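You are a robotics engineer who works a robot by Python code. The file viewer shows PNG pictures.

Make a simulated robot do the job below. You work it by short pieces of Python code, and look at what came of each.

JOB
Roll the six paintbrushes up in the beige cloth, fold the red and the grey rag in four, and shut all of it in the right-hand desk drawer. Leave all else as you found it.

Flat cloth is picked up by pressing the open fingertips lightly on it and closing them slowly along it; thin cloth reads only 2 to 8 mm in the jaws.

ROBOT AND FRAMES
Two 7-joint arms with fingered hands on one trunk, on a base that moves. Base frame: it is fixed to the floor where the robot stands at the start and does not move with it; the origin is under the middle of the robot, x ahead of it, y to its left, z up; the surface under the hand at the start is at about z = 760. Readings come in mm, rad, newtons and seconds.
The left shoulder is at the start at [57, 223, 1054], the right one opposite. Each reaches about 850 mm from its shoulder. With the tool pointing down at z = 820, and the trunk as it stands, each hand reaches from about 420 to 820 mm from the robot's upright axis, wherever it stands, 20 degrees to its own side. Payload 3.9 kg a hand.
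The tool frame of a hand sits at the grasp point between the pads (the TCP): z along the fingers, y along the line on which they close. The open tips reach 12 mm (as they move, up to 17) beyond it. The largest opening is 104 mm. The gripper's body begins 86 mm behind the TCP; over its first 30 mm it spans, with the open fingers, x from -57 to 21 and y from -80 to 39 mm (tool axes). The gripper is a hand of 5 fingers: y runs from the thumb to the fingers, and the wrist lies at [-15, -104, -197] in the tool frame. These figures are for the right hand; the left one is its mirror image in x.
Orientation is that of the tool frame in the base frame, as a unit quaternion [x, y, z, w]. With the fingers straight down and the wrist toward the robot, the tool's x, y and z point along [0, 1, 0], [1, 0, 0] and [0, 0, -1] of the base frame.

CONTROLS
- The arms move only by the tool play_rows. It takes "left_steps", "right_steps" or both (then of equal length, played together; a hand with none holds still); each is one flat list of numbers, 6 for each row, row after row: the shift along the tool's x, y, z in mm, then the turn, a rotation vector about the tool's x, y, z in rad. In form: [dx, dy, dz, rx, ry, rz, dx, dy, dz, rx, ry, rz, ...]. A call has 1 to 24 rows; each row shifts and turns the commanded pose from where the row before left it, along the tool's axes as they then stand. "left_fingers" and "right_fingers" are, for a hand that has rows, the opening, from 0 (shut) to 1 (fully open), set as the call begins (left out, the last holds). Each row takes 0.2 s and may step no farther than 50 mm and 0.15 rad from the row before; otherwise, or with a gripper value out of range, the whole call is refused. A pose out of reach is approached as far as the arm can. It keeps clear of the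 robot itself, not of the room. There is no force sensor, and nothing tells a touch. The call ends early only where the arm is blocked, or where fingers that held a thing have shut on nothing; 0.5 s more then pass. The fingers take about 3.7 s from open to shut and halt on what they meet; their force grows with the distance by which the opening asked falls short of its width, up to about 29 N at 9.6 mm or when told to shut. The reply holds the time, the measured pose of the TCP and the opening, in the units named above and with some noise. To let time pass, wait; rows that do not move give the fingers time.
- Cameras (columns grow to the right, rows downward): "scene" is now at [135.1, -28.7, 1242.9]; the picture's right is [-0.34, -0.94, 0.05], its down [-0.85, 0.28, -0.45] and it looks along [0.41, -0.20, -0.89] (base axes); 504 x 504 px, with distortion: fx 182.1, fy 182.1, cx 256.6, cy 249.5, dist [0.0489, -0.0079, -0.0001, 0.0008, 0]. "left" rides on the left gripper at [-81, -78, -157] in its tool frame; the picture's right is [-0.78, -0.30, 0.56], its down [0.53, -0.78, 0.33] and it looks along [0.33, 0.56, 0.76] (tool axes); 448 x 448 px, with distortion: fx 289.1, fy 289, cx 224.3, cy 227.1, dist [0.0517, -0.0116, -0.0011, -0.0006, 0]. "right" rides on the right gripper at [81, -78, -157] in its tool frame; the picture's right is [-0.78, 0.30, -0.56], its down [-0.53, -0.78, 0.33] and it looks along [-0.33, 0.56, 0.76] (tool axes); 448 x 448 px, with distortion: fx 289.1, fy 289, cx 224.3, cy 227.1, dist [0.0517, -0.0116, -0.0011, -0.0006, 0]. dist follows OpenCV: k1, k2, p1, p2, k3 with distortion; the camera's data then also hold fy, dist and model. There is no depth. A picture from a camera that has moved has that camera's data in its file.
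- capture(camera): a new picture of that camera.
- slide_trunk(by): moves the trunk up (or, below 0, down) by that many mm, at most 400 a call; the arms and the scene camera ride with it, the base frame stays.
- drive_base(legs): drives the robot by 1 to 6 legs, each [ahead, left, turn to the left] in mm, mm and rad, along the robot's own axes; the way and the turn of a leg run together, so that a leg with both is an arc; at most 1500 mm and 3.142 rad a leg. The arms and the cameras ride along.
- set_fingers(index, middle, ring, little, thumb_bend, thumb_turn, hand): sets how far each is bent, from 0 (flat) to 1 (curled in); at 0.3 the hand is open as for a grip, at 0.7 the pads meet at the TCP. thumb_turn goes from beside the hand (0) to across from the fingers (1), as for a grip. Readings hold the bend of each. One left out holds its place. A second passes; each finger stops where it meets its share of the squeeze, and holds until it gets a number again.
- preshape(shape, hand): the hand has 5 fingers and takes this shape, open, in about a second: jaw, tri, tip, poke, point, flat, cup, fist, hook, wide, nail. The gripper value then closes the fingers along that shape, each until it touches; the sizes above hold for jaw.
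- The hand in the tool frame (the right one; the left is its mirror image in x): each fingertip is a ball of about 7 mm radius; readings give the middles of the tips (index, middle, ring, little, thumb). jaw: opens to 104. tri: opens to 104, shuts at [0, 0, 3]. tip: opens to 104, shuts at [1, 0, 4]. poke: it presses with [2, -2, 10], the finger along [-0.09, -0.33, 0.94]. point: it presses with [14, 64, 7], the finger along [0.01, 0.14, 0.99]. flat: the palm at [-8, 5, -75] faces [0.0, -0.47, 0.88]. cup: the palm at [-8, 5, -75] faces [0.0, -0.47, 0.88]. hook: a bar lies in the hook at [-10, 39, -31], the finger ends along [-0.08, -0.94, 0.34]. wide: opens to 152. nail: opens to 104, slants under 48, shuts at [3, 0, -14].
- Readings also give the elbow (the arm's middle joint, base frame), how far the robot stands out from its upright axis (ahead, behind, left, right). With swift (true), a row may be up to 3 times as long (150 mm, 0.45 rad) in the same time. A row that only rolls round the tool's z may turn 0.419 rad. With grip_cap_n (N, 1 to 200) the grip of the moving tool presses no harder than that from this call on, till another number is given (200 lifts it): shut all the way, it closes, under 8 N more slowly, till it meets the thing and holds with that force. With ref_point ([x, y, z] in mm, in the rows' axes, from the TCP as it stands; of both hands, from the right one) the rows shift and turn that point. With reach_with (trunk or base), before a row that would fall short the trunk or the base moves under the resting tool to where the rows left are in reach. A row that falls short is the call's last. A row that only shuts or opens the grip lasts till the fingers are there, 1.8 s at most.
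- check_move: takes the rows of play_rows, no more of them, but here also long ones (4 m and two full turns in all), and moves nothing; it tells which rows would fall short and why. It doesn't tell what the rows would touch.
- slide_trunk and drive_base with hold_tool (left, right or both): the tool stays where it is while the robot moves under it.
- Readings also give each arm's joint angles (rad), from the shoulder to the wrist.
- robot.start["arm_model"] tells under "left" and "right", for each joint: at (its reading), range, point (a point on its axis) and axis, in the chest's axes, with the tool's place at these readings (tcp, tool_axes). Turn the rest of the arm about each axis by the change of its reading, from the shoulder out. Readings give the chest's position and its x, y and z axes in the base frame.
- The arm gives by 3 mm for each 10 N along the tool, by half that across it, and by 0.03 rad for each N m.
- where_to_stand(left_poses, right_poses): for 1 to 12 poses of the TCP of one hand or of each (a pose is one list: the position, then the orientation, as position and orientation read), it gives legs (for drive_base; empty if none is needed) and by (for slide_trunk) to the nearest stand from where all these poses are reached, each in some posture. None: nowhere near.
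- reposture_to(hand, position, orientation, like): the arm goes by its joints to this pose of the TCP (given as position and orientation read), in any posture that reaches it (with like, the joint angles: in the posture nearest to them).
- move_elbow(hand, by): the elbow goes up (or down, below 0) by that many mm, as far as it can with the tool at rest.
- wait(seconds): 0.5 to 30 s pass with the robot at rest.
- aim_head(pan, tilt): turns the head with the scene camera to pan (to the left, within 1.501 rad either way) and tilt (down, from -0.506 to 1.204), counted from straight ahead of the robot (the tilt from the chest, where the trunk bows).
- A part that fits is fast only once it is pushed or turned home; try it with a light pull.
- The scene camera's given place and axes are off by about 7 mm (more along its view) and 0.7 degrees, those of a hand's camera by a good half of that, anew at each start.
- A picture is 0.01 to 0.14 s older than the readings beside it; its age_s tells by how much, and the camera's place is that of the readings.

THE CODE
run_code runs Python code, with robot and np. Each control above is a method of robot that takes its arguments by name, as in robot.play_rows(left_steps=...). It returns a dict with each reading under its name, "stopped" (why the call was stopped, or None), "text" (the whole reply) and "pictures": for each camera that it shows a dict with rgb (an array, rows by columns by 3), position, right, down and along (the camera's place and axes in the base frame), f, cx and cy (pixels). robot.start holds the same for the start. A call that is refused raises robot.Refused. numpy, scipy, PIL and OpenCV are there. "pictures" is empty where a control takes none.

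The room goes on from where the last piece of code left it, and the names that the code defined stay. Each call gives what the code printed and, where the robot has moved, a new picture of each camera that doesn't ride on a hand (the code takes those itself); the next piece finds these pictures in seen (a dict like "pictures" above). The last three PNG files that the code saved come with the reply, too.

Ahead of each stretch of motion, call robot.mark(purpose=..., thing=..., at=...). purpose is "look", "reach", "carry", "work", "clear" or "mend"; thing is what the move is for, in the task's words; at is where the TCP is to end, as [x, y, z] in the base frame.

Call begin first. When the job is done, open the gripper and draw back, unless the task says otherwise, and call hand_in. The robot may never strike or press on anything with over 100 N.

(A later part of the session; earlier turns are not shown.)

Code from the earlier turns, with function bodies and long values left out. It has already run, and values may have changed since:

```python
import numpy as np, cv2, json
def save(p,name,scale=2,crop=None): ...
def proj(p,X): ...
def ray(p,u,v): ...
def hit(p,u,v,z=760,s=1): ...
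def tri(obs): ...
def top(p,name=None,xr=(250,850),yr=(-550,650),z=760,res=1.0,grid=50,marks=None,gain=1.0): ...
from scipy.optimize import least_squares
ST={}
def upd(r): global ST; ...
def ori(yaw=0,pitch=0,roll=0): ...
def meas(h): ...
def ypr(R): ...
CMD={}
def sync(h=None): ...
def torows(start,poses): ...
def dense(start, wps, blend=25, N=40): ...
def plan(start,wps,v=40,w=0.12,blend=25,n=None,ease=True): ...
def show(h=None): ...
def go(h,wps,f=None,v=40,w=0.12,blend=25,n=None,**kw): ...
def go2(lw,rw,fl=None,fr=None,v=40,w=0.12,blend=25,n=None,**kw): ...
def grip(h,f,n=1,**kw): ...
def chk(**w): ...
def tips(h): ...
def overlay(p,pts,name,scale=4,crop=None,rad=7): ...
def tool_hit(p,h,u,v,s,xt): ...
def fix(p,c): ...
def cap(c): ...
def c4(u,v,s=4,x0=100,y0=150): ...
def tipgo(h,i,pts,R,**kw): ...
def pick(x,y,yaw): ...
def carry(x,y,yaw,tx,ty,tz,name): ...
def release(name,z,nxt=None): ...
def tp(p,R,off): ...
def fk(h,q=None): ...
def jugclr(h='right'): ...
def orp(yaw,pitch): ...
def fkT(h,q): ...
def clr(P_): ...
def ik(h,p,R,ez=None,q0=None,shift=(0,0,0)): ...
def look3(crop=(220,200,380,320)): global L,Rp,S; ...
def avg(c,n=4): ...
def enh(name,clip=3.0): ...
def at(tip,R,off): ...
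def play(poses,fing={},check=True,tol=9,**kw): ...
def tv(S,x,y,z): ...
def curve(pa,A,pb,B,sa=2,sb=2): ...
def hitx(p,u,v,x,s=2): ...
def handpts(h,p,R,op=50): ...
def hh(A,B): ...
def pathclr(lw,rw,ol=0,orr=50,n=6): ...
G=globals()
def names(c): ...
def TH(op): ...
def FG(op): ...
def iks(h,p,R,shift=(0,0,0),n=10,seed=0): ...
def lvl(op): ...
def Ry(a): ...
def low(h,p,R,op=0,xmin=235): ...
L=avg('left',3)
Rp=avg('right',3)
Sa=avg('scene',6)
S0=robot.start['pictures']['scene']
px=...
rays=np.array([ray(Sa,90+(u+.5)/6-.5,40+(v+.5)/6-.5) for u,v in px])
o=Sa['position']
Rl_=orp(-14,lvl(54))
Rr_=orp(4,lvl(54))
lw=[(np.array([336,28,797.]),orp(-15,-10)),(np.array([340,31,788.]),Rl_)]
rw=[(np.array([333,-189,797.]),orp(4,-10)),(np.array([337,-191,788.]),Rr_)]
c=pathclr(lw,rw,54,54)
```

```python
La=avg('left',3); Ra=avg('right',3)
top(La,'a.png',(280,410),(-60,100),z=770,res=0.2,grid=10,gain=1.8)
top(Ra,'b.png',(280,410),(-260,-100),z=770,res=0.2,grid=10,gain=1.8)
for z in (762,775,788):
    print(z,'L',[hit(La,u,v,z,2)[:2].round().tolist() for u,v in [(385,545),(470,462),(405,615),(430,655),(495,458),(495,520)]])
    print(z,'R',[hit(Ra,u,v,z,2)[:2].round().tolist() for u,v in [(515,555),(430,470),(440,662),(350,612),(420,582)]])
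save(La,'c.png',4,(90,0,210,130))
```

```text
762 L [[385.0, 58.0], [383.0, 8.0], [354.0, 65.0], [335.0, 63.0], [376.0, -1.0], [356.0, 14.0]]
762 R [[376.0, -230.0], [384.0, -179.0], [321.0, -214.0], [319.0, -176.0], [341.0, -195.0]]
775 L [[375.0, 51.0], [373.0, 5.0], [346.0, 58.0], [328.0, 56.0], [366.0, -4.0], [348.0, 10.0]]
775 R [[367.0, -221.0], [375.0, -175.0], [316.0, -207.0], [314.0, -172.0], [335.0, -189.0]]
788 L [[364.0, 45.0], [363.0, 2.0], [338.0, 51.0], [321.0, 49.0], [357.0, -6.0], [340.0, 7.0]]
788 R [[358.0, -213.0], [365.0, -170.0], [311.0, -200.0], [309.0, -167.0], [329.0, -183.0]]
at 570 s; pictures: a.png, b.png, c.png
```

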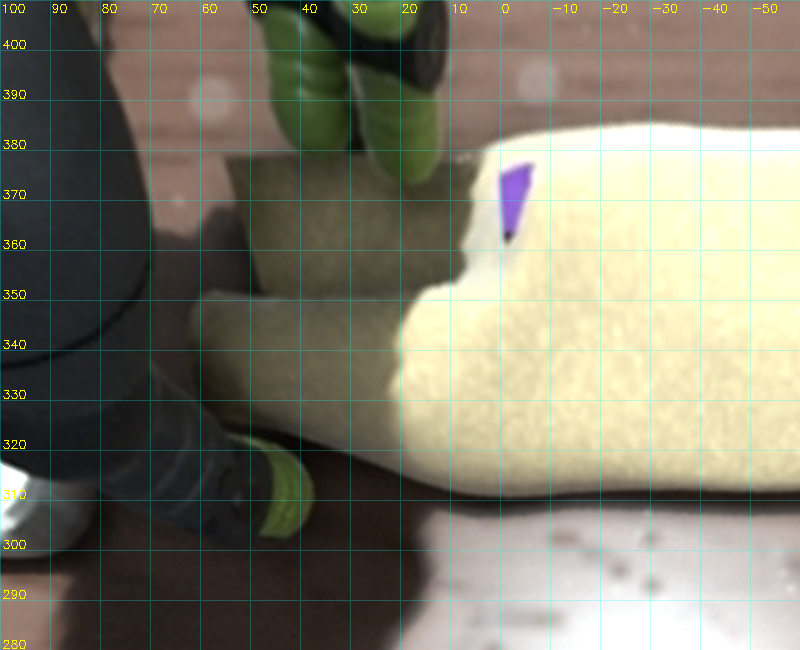

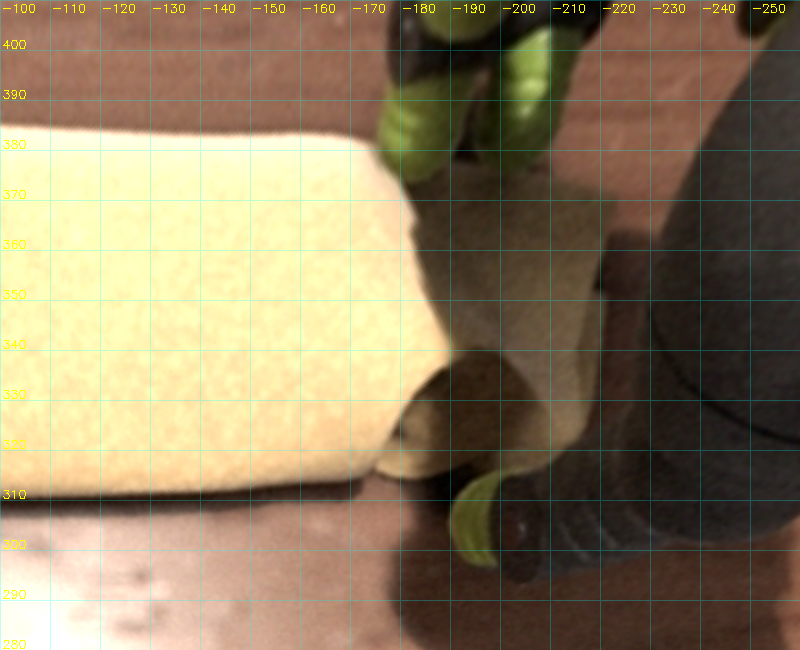

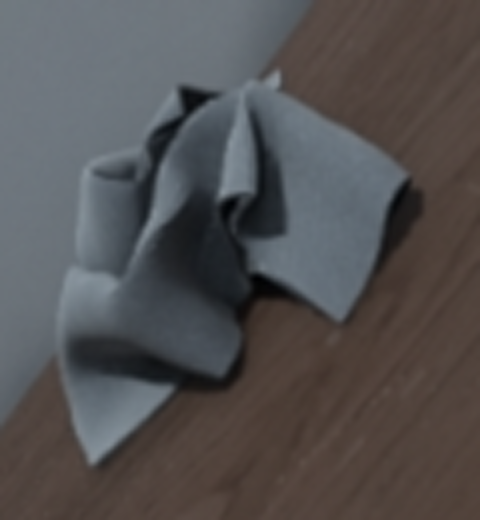

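```python
Rl_=orp(-14,lvl(60)); Rr_=orp(4,lvl(60))
lw=[(np.array([348,31,783.]),Rl_),(np.array([349,31,772.0]),Rl_)]
rw=[(np.array([344,-194,783.]),Rr_),(np.array([345,-194,772.6]),Rr_)]
go2(lw,rw,fl=66/104,fr=66/104,v=4,w=0.1,blend=3)
show(); print(tips('left')); print(tips('right')); print(jugclr())
L1=cap('left'); R1=cap('right')
r=grip(['left','right'],0,n=14,grip_cap_n=20)
show(); print(tips('left')); print(tips('right')); look3()
```

```text
left [349.   31.5 772.1] [-14.   -0.9   0.4] err [0.  0.5 0.1] open 64.5 elbow [70.0, 301.0, 874.0] q [ 1.07  0.42 -0.94  1.69  0.54 -1.4   0.69]
right [ 344.8 -194.3  771.6] [ 3.9 -0.7  0.2] err [-0.2 -0.3 -1. ] open 67.5 elbow [78.0, -465.0, 1037.0] q [ 1.68  0.72 -1.79  1.78  0.84 -1.03  1.25]
[[385.7  13.  767.6]
 [389.7  30.4 768.7]
 [347.9  57.1 827.6]
 [349.1  69.7 833.1]
 [309.3  40.9 768.1]]
[[ 383.9 -182.1  767.9]
 [ 384.8 -200.5  768.4]
 [ 339.1 -220.7  826.6]
 [ 338.5 -230.6  833.4]
 [ 304.  -198.   767.8]]
(38, array([ 348., -193.,  764.]))
left [349.7  31.8 774.1] [-14.   -0.9   0.4] err [0.7 0.8 2.1] open 0.0 elbow [71.0, 301.0, 875.0] q [ 1.07  0.42 -0.93  1.69  0.54 -1.4   0.69]
right [ 345.  -194.2  772.3] [ 3.9 -0.7  0.2] err [ 0.  -0.2 -0.3] open 0.0 elbow [79.0, -464.0, 1037.0] q [ 1.68  0.72 -1.79  1.78  0.84 -1.04  1.25]
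[[349.6  22.  770.2]
 [353.7  39.3 769. ]
 [351.3  56.8 840.3]
 [352.1  68.3 845.1]
 [336.9  35.7 769.9]]
[[ 346.3 -186.9  768.7]
 [ 345.6 -202.5  767.1]
 [ 342.1 -220.2  837.6]
 [ 341.4 -231.9  842.2]
 [ 333.1 -195.1  767.9]]
at 579 s; pictures: scene, a.png, b.png, c.png
```

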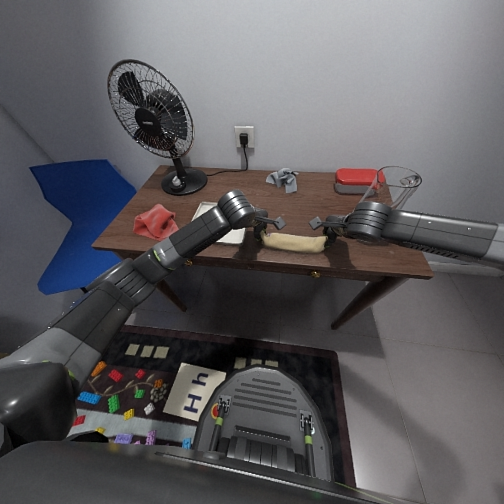

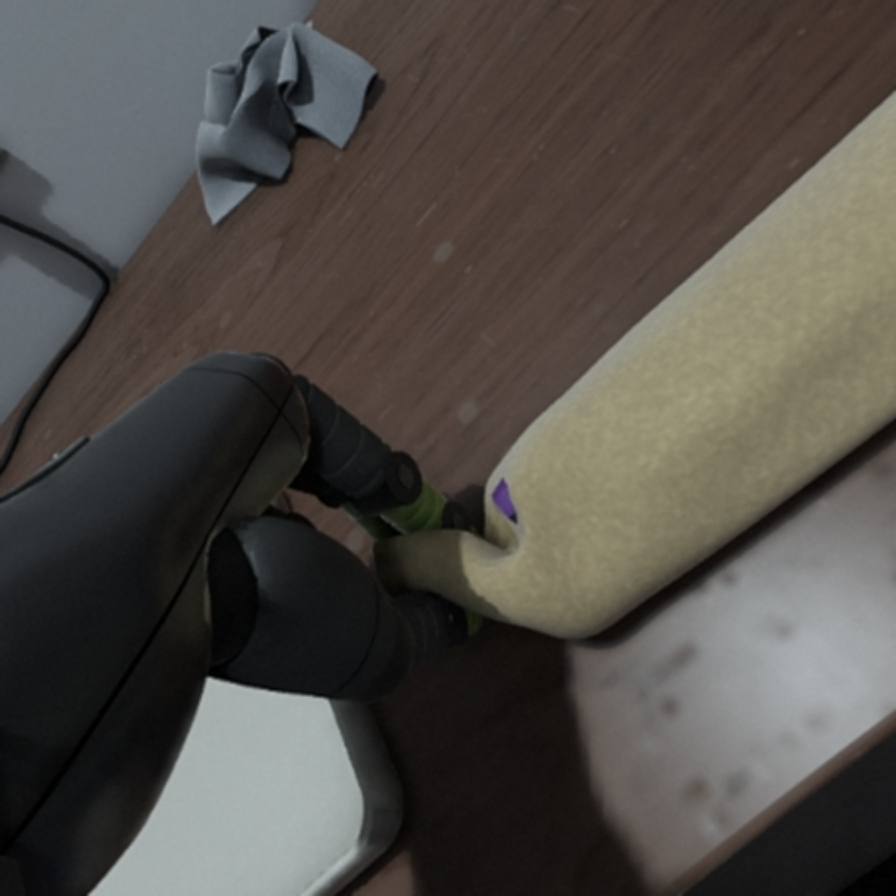

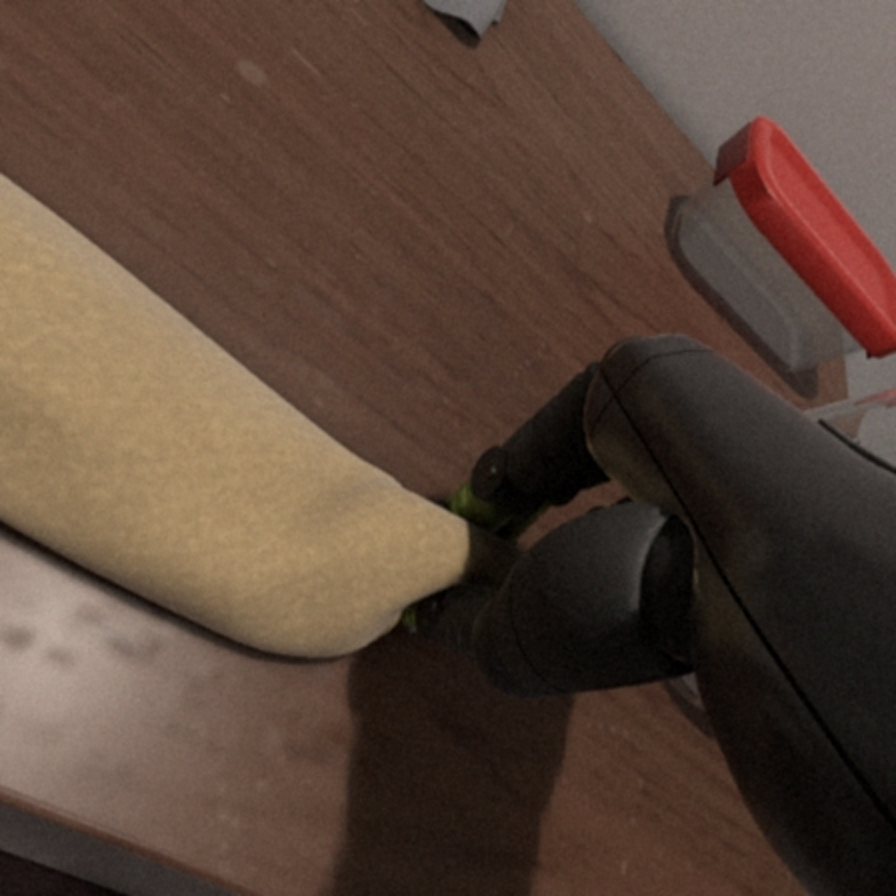

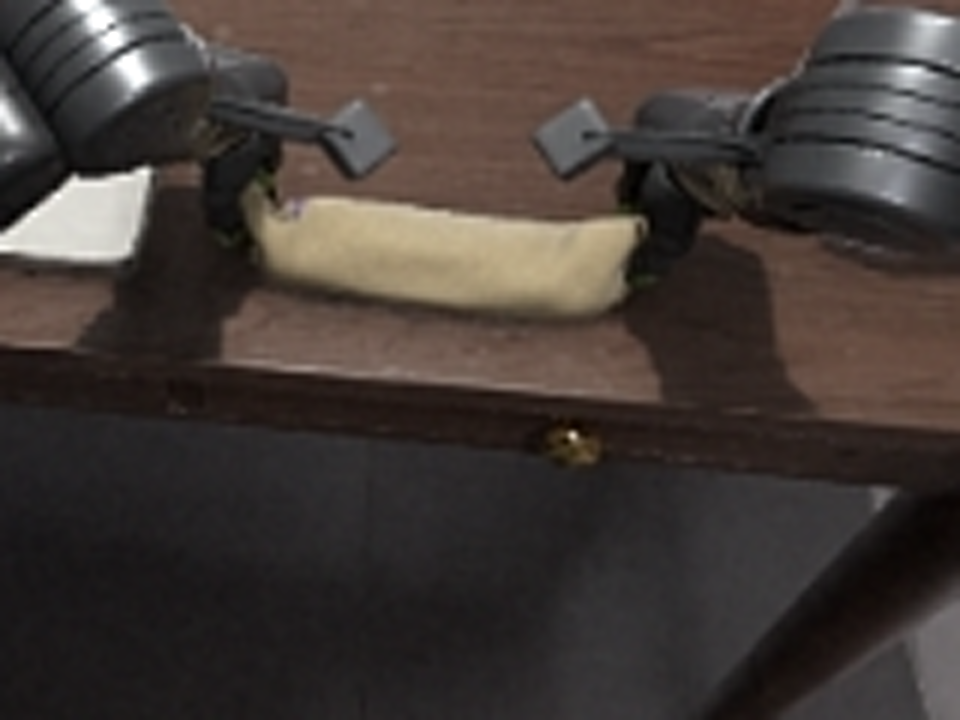

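```python
robot.mark(purpose='carry',thing='roll of paintbrushes',at=[585,-20,778])
lw=[(np.array([349,31,790.]),Rl_),(np.array([352,40,822.]),Rl_)]
rw=[(np.array([345,-194,790.]),Rr_),(np.array([348,-185,822.]),Rr_)]
go2(lw,rw,v=[5,9],w=0.1,blend=8)
show(); print(tips('left')); print(tips('right')); print(jugclr()); look3()
```

```text
left [352.   40.5 822.1] [-14.1  -0.8   0.4] err [0.  0.5 0.1] open 0.0 elbow [82.0, 304.0, 896.0] q [ 1.14  0.42 -0.88  1.72  0.61 -1.5   0.66]
right [ 348.5 -184.9  820.3] [ 3.9 -0.8  0.1] err [ 0.5  0.1 -1.7] open 0.0 elbow [81.1, -461.0, 1062.0] q [ 1.77  0.71 -1.76  1.79  0.94 -1.1   1.21]
[[351.9  30.7 818.2]
 [356.   48.  817. ]
 [353.8  65.5 888.3]
 [354.7  77.  893.1]
 [339.2  44.5 817.9]]
[[ 349.8 -177.6  816.7]
 [ 349.1 -193.2  815.1]
 [ 345.5 -210.8  885.7]
 [ 344.8 -222.5  890.2]
 [ 336.6 -185.8  815.9]]
(45, array([ 351., -184.,  812.]))
at 581 s; pictures: scene, a.png, b.png, c.png
```

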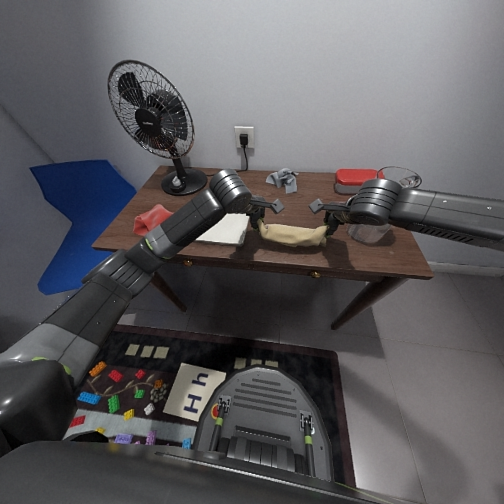

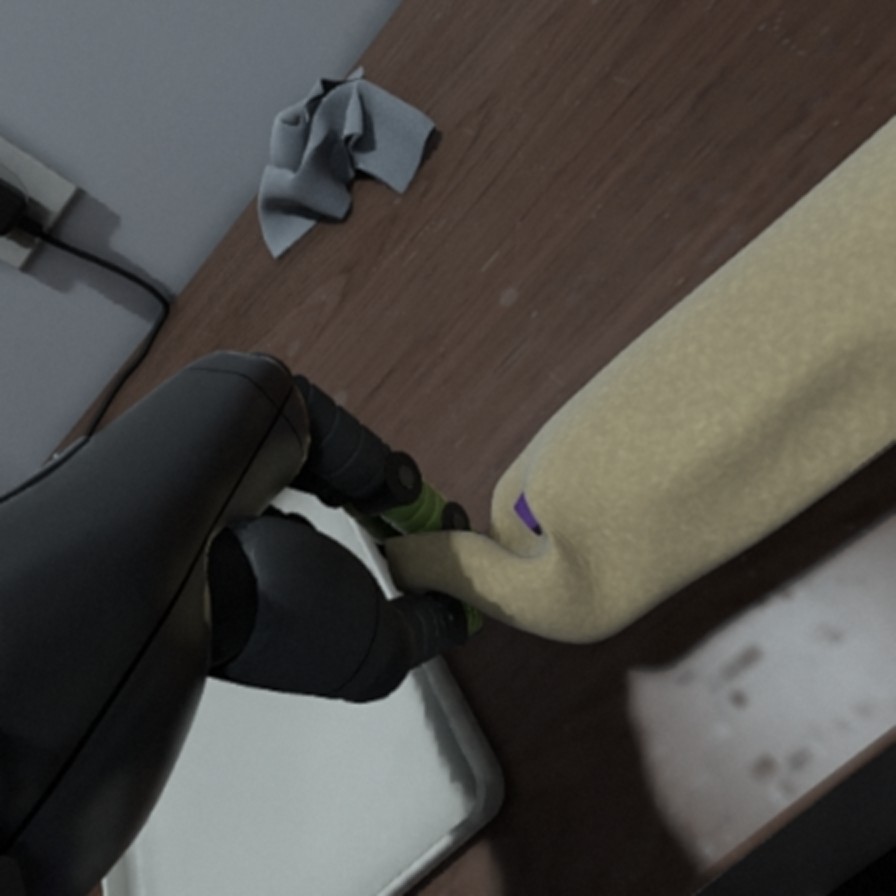

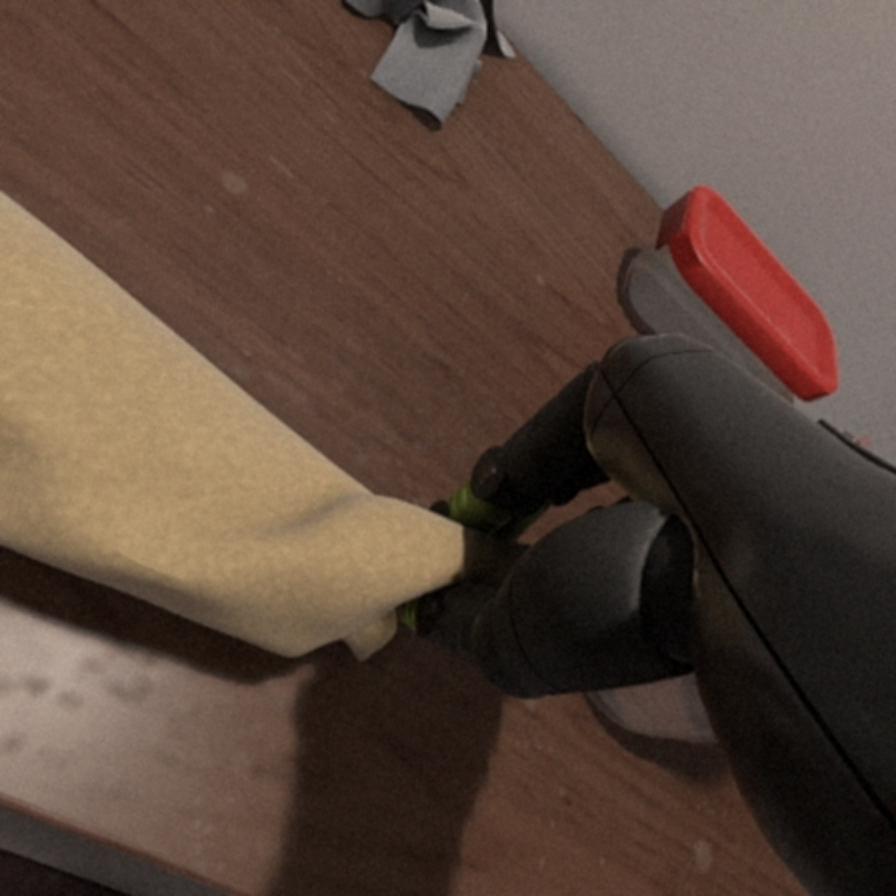

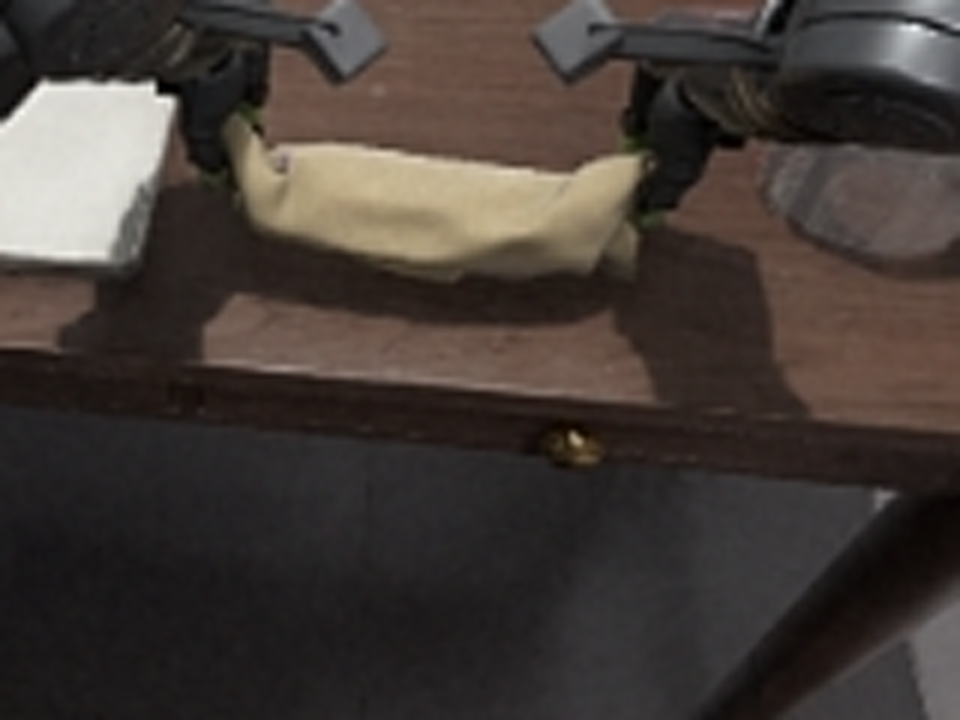

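```python
lw=[(np.array([354,55,850.]),Rl_),(np.array([372,150,862.]),Rl_)]
rw=[(np.array([350,-170,850.]),Rr_),(np.array([368,-75,862.]),Rr_)]
q=None
for p,R in rw:
    q,e,P_=ik('right',p,R,q0=q); print(round(e,1),[clr(P_+np.array([d,0,0])) for d in (0,60,120,180,220)],P_[3].round(),P_[5].round())
go2(lw,rw,v=[14,20],w=0.1,blend=20)
show(); print(jugclr())
P_=fk('right'); cl=[clr(P_+np.array([d,0,0])) for d in (0,60,120,180,220)]; print(cl); print(fk('left')[3:].round())
look3()
```

```text
0.0 [89, 51, 32, 31, 31] [  92. -453. 1077.] [ 244. -192. 1046.]
0.0 [145, 100, 66, 52, 50] [ 135. -371. 1084.] [ 262.  -97. 1058.]
left [371.8 149.7 862.1] [-14.1  -0.8   0.4] err [-0.2 -0.3  0.1] open 0.0 elbow [61.0, 366.0, 924.0] q [ 1.18  0.63 -0.75  1.7   0.82 -1.46  0.47]
right [367.8 -75.7 860.5] [ 3.9 -0.8  0.1] err [-0.2 -0.7 -1.5] open 0.0 elbow [129.0, -371.0, 1082.9] q [ 1.83  0.4  -1.71  1.6   1.03 -1.21  1.27]
(138, array([ 211., -235., 1065.]))
[140, 95, 60, 46, 45]
[[  67.  369.  920.]
 [ 144.  319.  956.]
 [ 275.  191. 1050.]
 [ 308.  183. 1006.]
 [ 375.  151.  854.]]
at 585 s; pictures: scene, a.png, b.png, c.png
```

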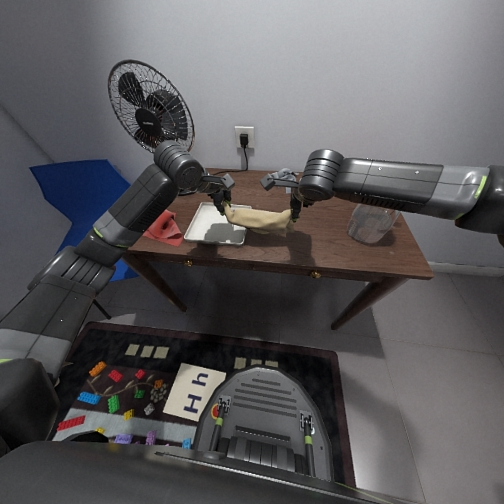

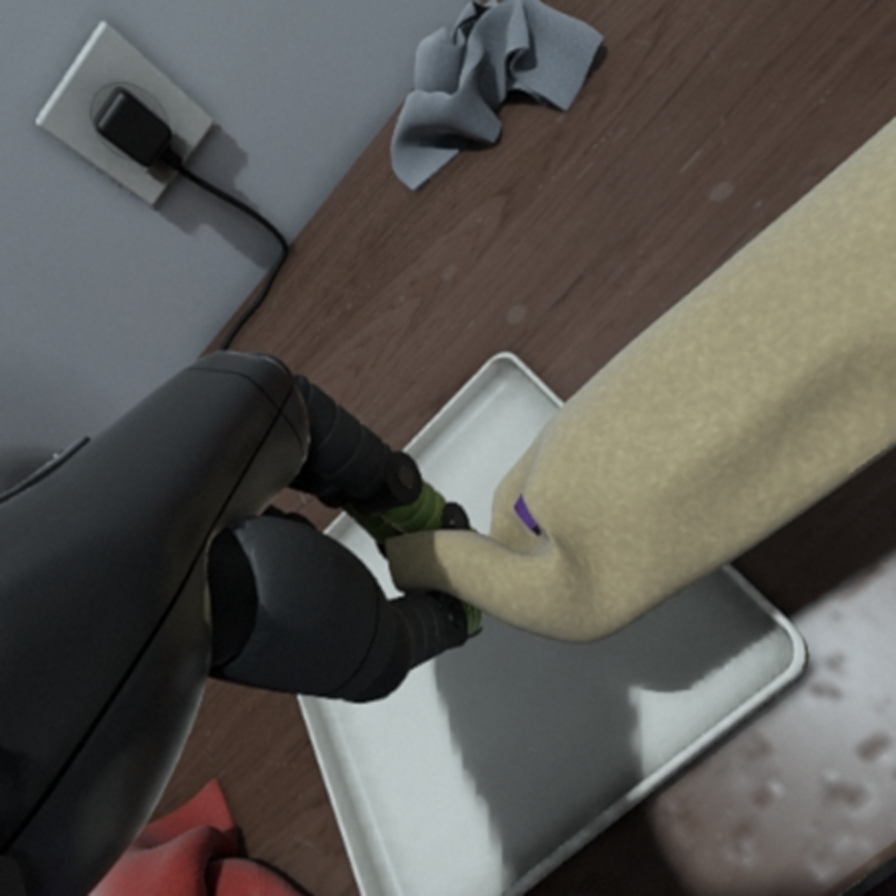

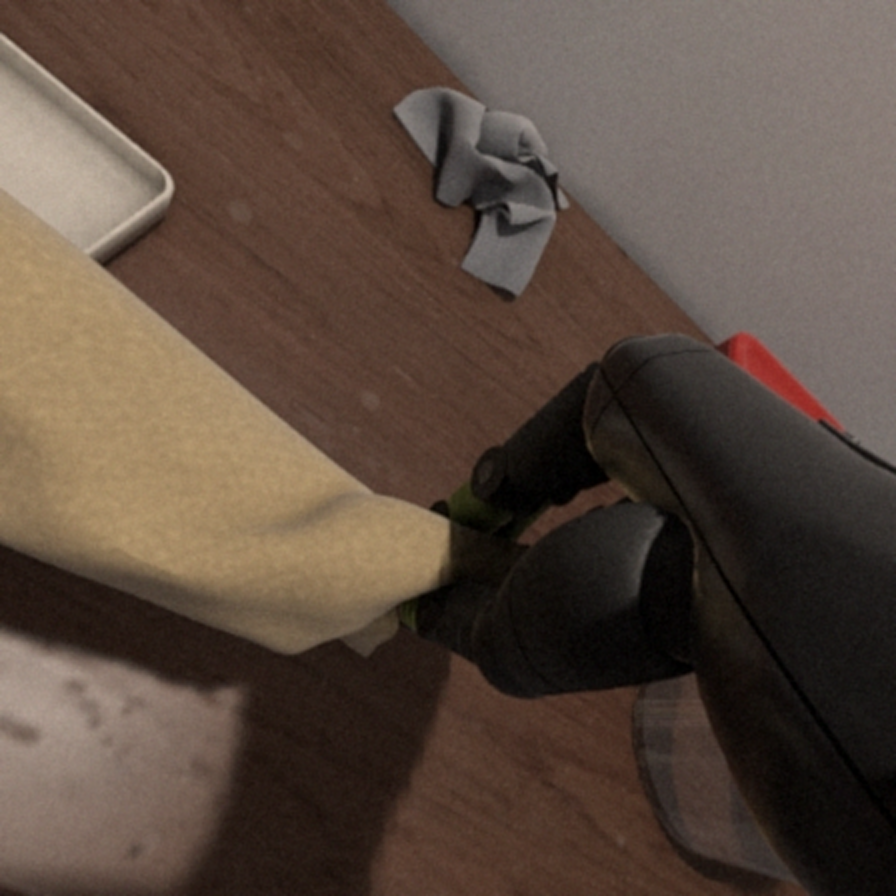

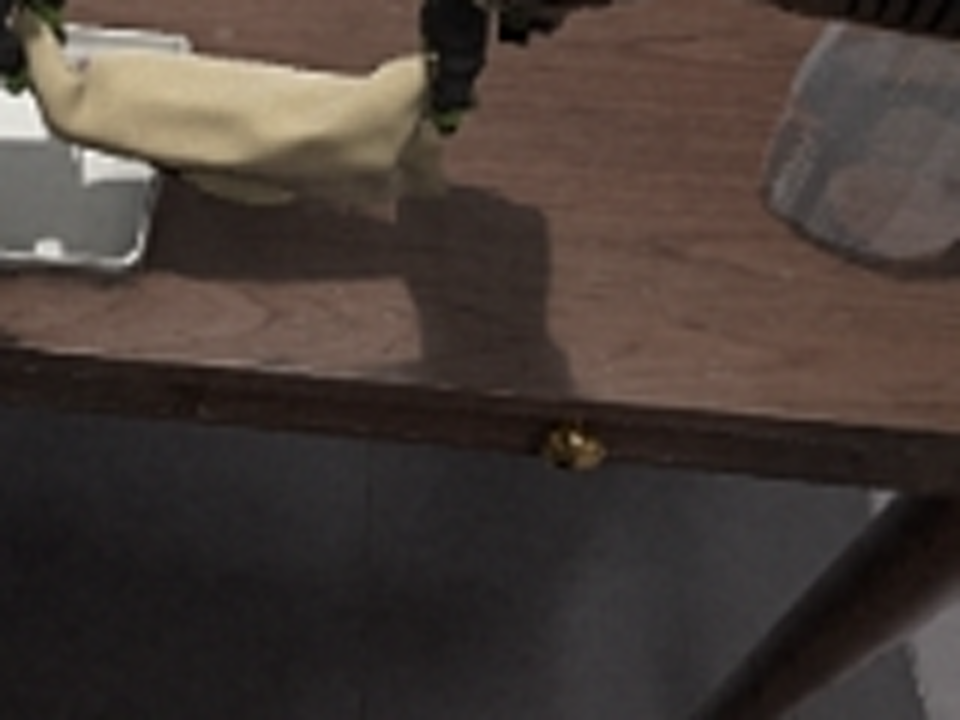

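```python
G['grey1']=(L,Rp)  if isinstance(G,dict) else None
```

```text
at 585 s; pictures: none, as the robot has not moved
```

```python
greyL1,greyR1=L,Rp
r=upd(robot.drive_base(legs=[[215,0,0]])); print(r['stopped'], ST['robot x, y, heading']); sync(); show(); print(jugclr()); look3((200,120,380,260))
```

```text
None [-19.7, -40.1, -0.003]
left [584.6 152.2 862.6] [-13.8  -0.8   0.4] err [0. 0. 0.] open 0.0 elbow [273.0, 367.0, 924.0] q [ 1.18  0.63 -0.75  1.7   0.82 -1.46  0.47]
right [581.6 -72.8 861.3] [ 4.2 -0.8  0.1] err [0. 0. 0.] open 0.0 elbow [344.0, -369.0, 1084.0] q [ 1.83  0.39 -1.71  1.6   1.03 -1.21  1.27]
(44, array([ 419., -249., 1068.]))
at 587 s; pictures: scene, a.png, b.png, c.png
```

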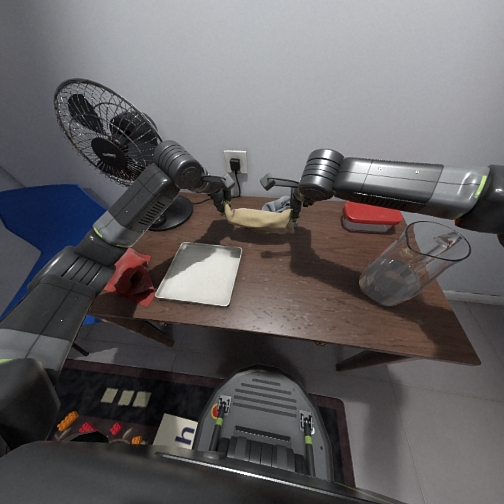

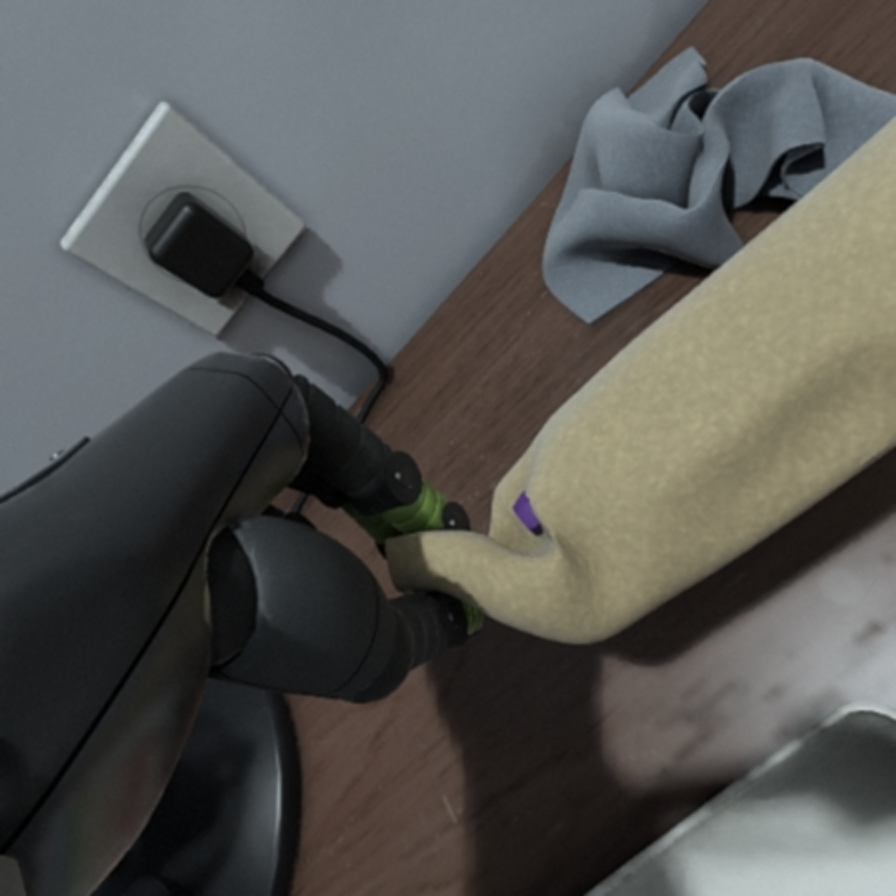

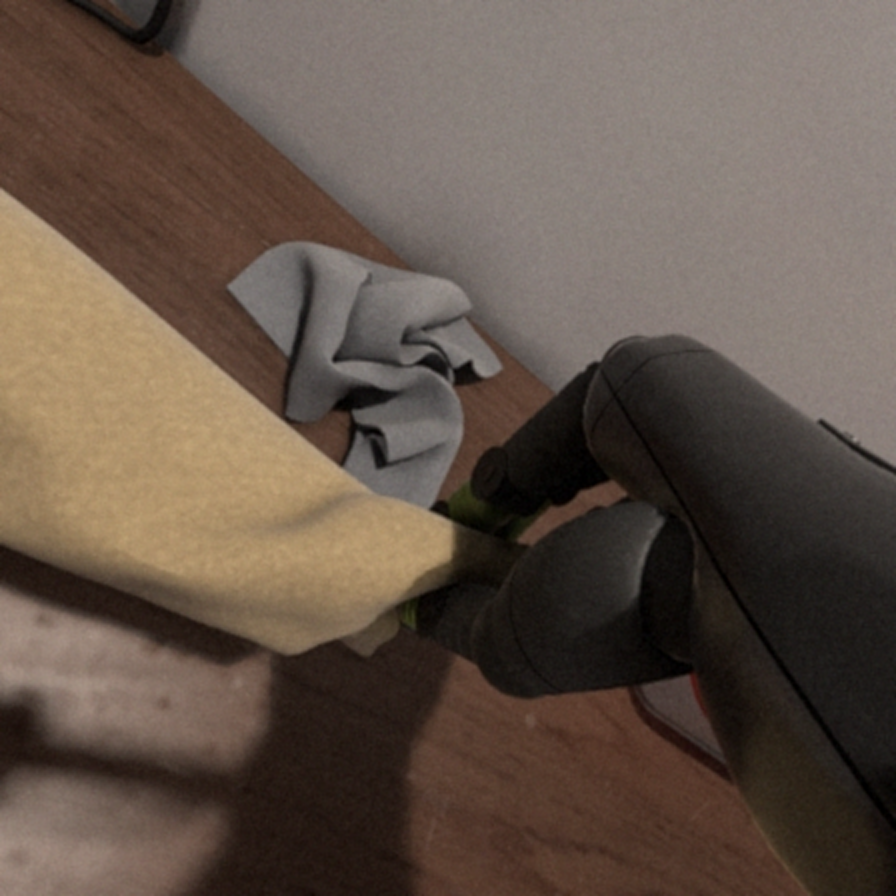

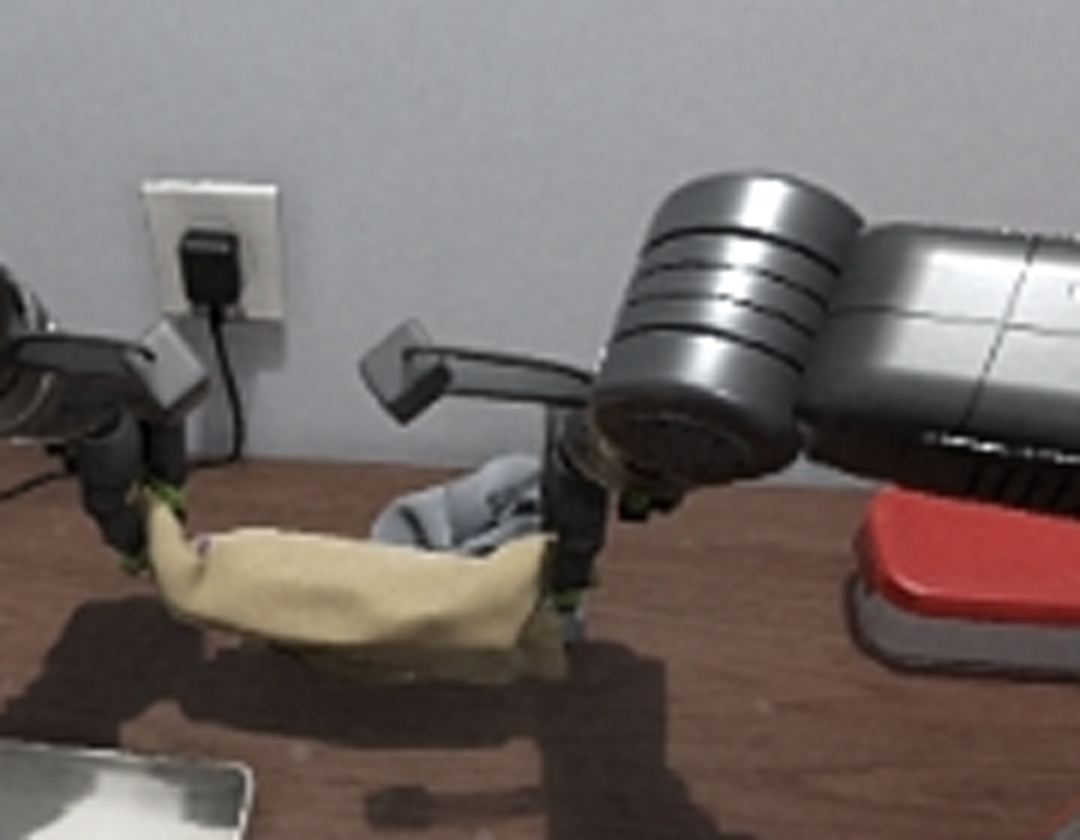

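```python
greyL2,greyR2=avg('left',3),avg('right',3); greyS2=avg('scene',4)
Rl_=CMD['left'][1]; Rr_=CMD['right'][1]
d0=CMD['left'][0]-CMD['right'][0]; print(d0)
for yy in (-10,10):
  for dz in (0,60,100):
    q=None; out=[]
    for p in [(612,yy,835),(610,yy,812),(585,yy,795),(575,yy,778)]:
        q,e,P_=ik('right',np.array(p,float),Rr_,q0=q,shift=(0,0,dz)); out.append((round(e,1),clr(P_),P_[3].round().tolist()))
    print(yy,dz,out)
print(ST['trunk travel left (down, up)'], ST['chest position'])
```

```text
[  3.  225.    1.3]
-10 0 [(np.float64(0.0), 38, [367.0, -300.0, 1067.0]), (np.float64(0.0), 24, [368.0, -300.0, 1055.0]), (np.float64(0.0), 14, [367.0, -309.0, 1048.0]), (np.float64(0.0), 3, [366.0, -310.0, 1040.0])]
-10 60 [(np.float64(0.0), 59, [368.0, -295.0, 1095.0]), (np.float64(0.0), 45, [367.0, -293.0, 1082.0]), (np.float64(0.0), 33, [365.0, -301.0, 1074.0]), (np.float64(0.0), 22, [364.0, -302.0, 1065.0])]
-10 100 [(np.float64(0.0), 72, [366.0, -289.0, 1112.0]), (np.float64(0.0), 58, [364.0, -286.0, 1099.0]), (np.float64(0.0), 46, [362.0, -294.0, 1091.0]), (np.float64(0.0), 35, [360.0, -295.0, 1081.0])]
10 0 [(np.float64(0.0), 41, [369.0, -281.0, 1066.0]), (np.float64(0.0), 28, [370.0, -281.0, 1054.0]), (np.float64(0.0), 18, [369.0, -290.0, 1048.0]), (np.float64(0.0), 8, [368.0, -291.0, 1039.0])]
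10 60 [(np.float64(0.0), 64, [369.0, -276.0, 1093.0]), (np.float64(0.0), 50, [368.0, -274.0, 1081.0]), (np.float64(0.0), 39, [367.0, -282.0, 1073.0]), (np.float64(0.0), 29, [365.0, -283.0, 1064.0])]
10 100 [(np.float64(0.0), 78, [367.0, -270.0, 1111.0]), (np.float64(0.0), 65, [365.0, -267.0, 1098.0]), (np.float64(0.0), 53, [363.0, -275.0, 1089.0]), (np.float64(0.0), 43, [361.0, -276.0, 1080.0])]
[-179.0, 213.0] [-2.0, -38.2, 1066.3]
at 587 s; pictures: none, as the robot has not moved
```

```python
r=upd(robot.slide_trunk(by=120,hold_tool='both')); print(r['stopped'],ST['chest position'],ST['chest axes'],ST['trunk travel left (down, up)']); show(); sync(); print(jugclr())
q=None; out=[]
for p in [(612,0,835),(610,0,812),(585,0,795),(575,0,778)]:
    q,e,P_=ik('right',np.array(p,float),Rr_,q0=q); out.append((round(e,1),clr(P_),P_[3].round().tolist()))
print(out)
```

```text
None [-38.8, -38.1, 1187.9] [[0.9993, 0.002, -0.0361], [-0.002, 1.0, -0.0007], [0.0361, 0.0008, 0.9993]] [-299.0, 93.0]
left [584.7 152.1 861.9] [-13.8  -0.8   0.4] err [ 0.1 -0.1 -0.7] open 0.0 elbow [226.0, 347.0, 1011.0] q [ 0.92  0.56 -0.86  1.44  0.71 -1.14  0.4 ]
right [581.8 -72.9 860.3] [ 4.2 -0.8  0.1] err [ 0.2 -0.1 -1. ] open 0.0 elbow [316.0, -338.0, 1147.0] q [ 1.51  0.3  -1.85  1.34  0.88 -0.97  1.3 ]
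(78, array([ 411., -219., 1096.]))
[(np.float64(0.0), 93, [329.0, -251.0, 1123.0]), (np.float64(0.0), 82, [326.0, -246.0, 1110.0]), (np.float64(0.0), 70, [325.0, -259.0, 1103.0]), (np.float64(0.0), 62, [323.0, -260.0, 1094.0])]
at 590 s; pictures: scene
```

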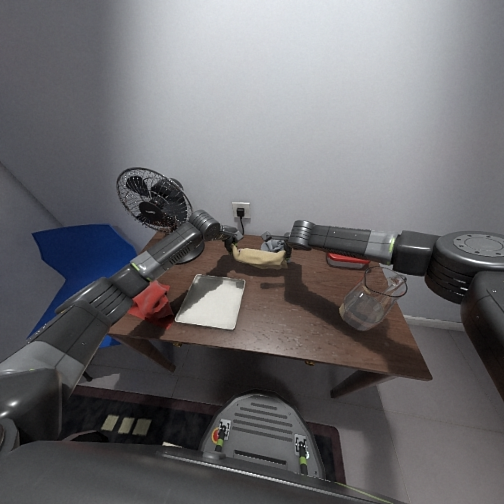

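```python
d0=np.array([3,225,0.])
rp=[(606,-12,850),(618,0,818),(596,0,804),(578,0,790)]
rw=[(np.array(p,float),Rr_) for p in rp]; lw=[(np.array(p,float)+d0,Rl_) for p in rp]
go2(lw,rw,v=[20,14,8,8],w=0.1,blend=10)
show(); print(jugclr()); look3((200,210,340,310))
```

```text
left [580.9 225.4 790.9] [-13.8  -0.8   0.4] err [-0.1  0.4  0.9] open 0.0 elbow [194.0, 369.0, 996.0] q [ 0.79  0.64 -0.81  1.3   0.78 -0.92  0.22]
right [5.777e+02 2.000e-01 7.909e+02] [ 4.2 -0.8 -0. ] err [-0.3  0.2  0.9] open 0.0 elbow [315.0, -258.0, 1097.0] q [ 1.36  0.05 -1.87  1.06  0.79 -0.91  1.35]
(63, array([ 377., -193., 1061.]))
at 593 s; pictures: scene, a.png, b.png, c.png
```

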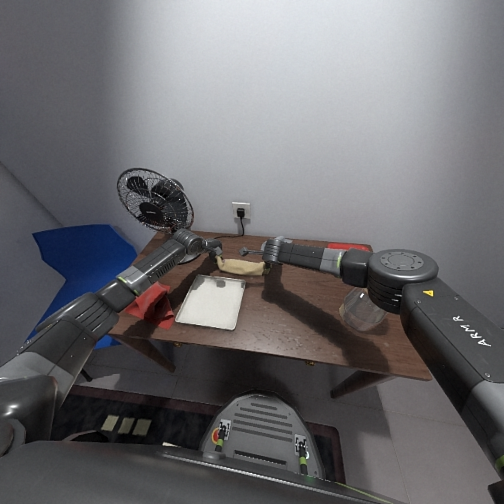

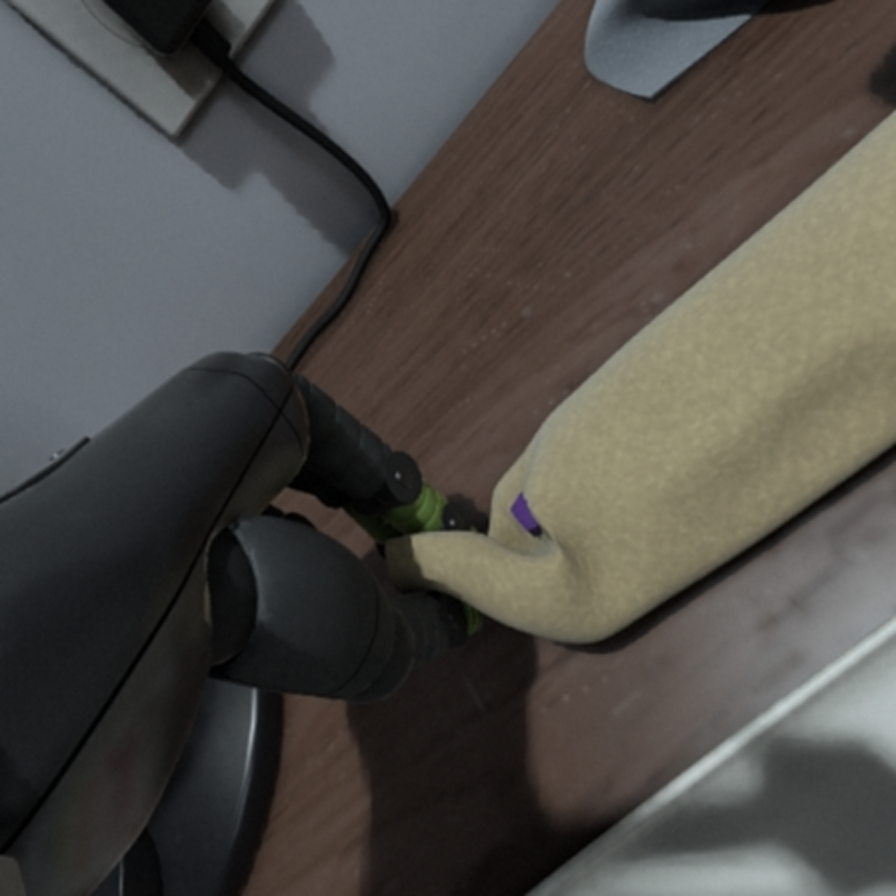

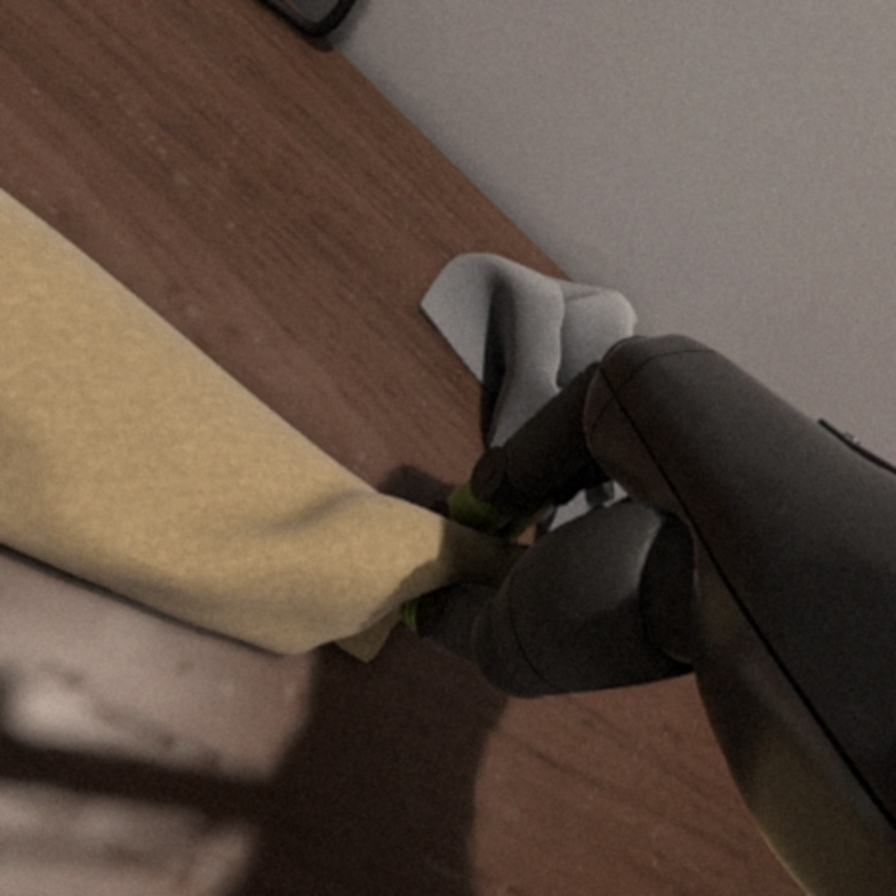

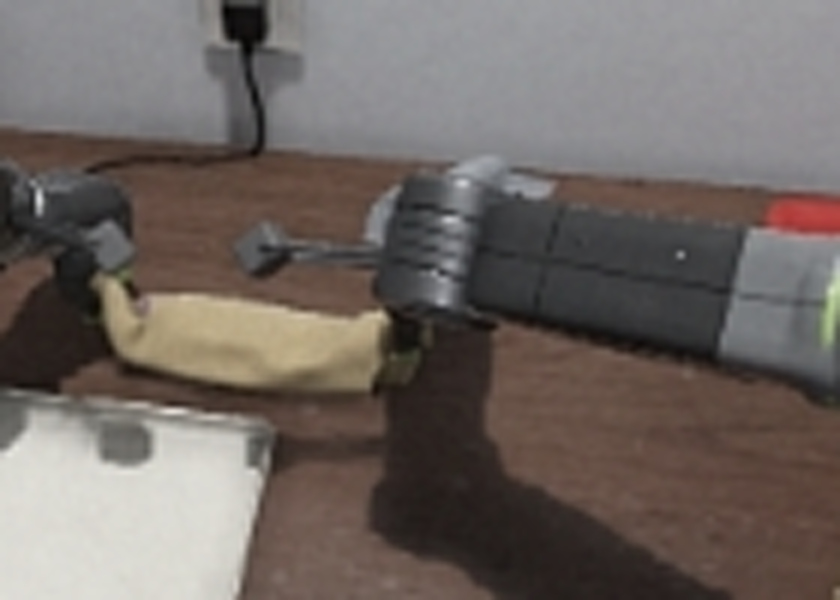

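```python
rp=[(573,0,778)]
rw=[(np.array(p,float),Rr_) for p in rp]; lw=[(np.array(p,float)+d0,Rl_) for p in rp]
go2(lw,rw,v=6,w=0.1,blend=10)
robot.mark(purpose='clear',thing='roll of paintbrushes',at=[573,-5,850])
go2([CMD['left']],[CMD['right']],fl=44/104,fr=44/104,n=4)
show(); print(tips('left')); print(tips('right')); print(jugclr()); look3((200,210,340,310))
```

```text
left [576.  225.2 778.1] [-13.8  -0.8   0.3] err [0.  0.2 0.1] open 44.5 elbow [190.0, 368.0, 991.0] q [ 0.77  0.64 -0.82  1.3   0.78 -0.89  0.22]
right [5.735e+02 1.000e-01 7.790e+02] [ 4.2 -0.8  0.1] err [0.5 0.1 1. ] open 45.0 elbow [313.0, -257.0, 1090.0] q [ 1.34  0.05 -1.87  1.05  0.77 -0.9   1.37]
[[602.2 209.3 774.2]
 [606.  226.7 774.4]
 [574.6 250.6 834.2]
 [576.8 263.  839.8]
 [546.8 232.4 774.6]]
[[601.5  11.2 775.1]
 [602.9  -6.4 775.7]
 [567.8 -25.4 833.8]
 [567.4 -36.9 841.2]
 [543.6  -2.  775.7]]
(57, array([ 369., -199., 1056.]))
at 596 s; pictures: scene, a.png, b.png, c.png
```

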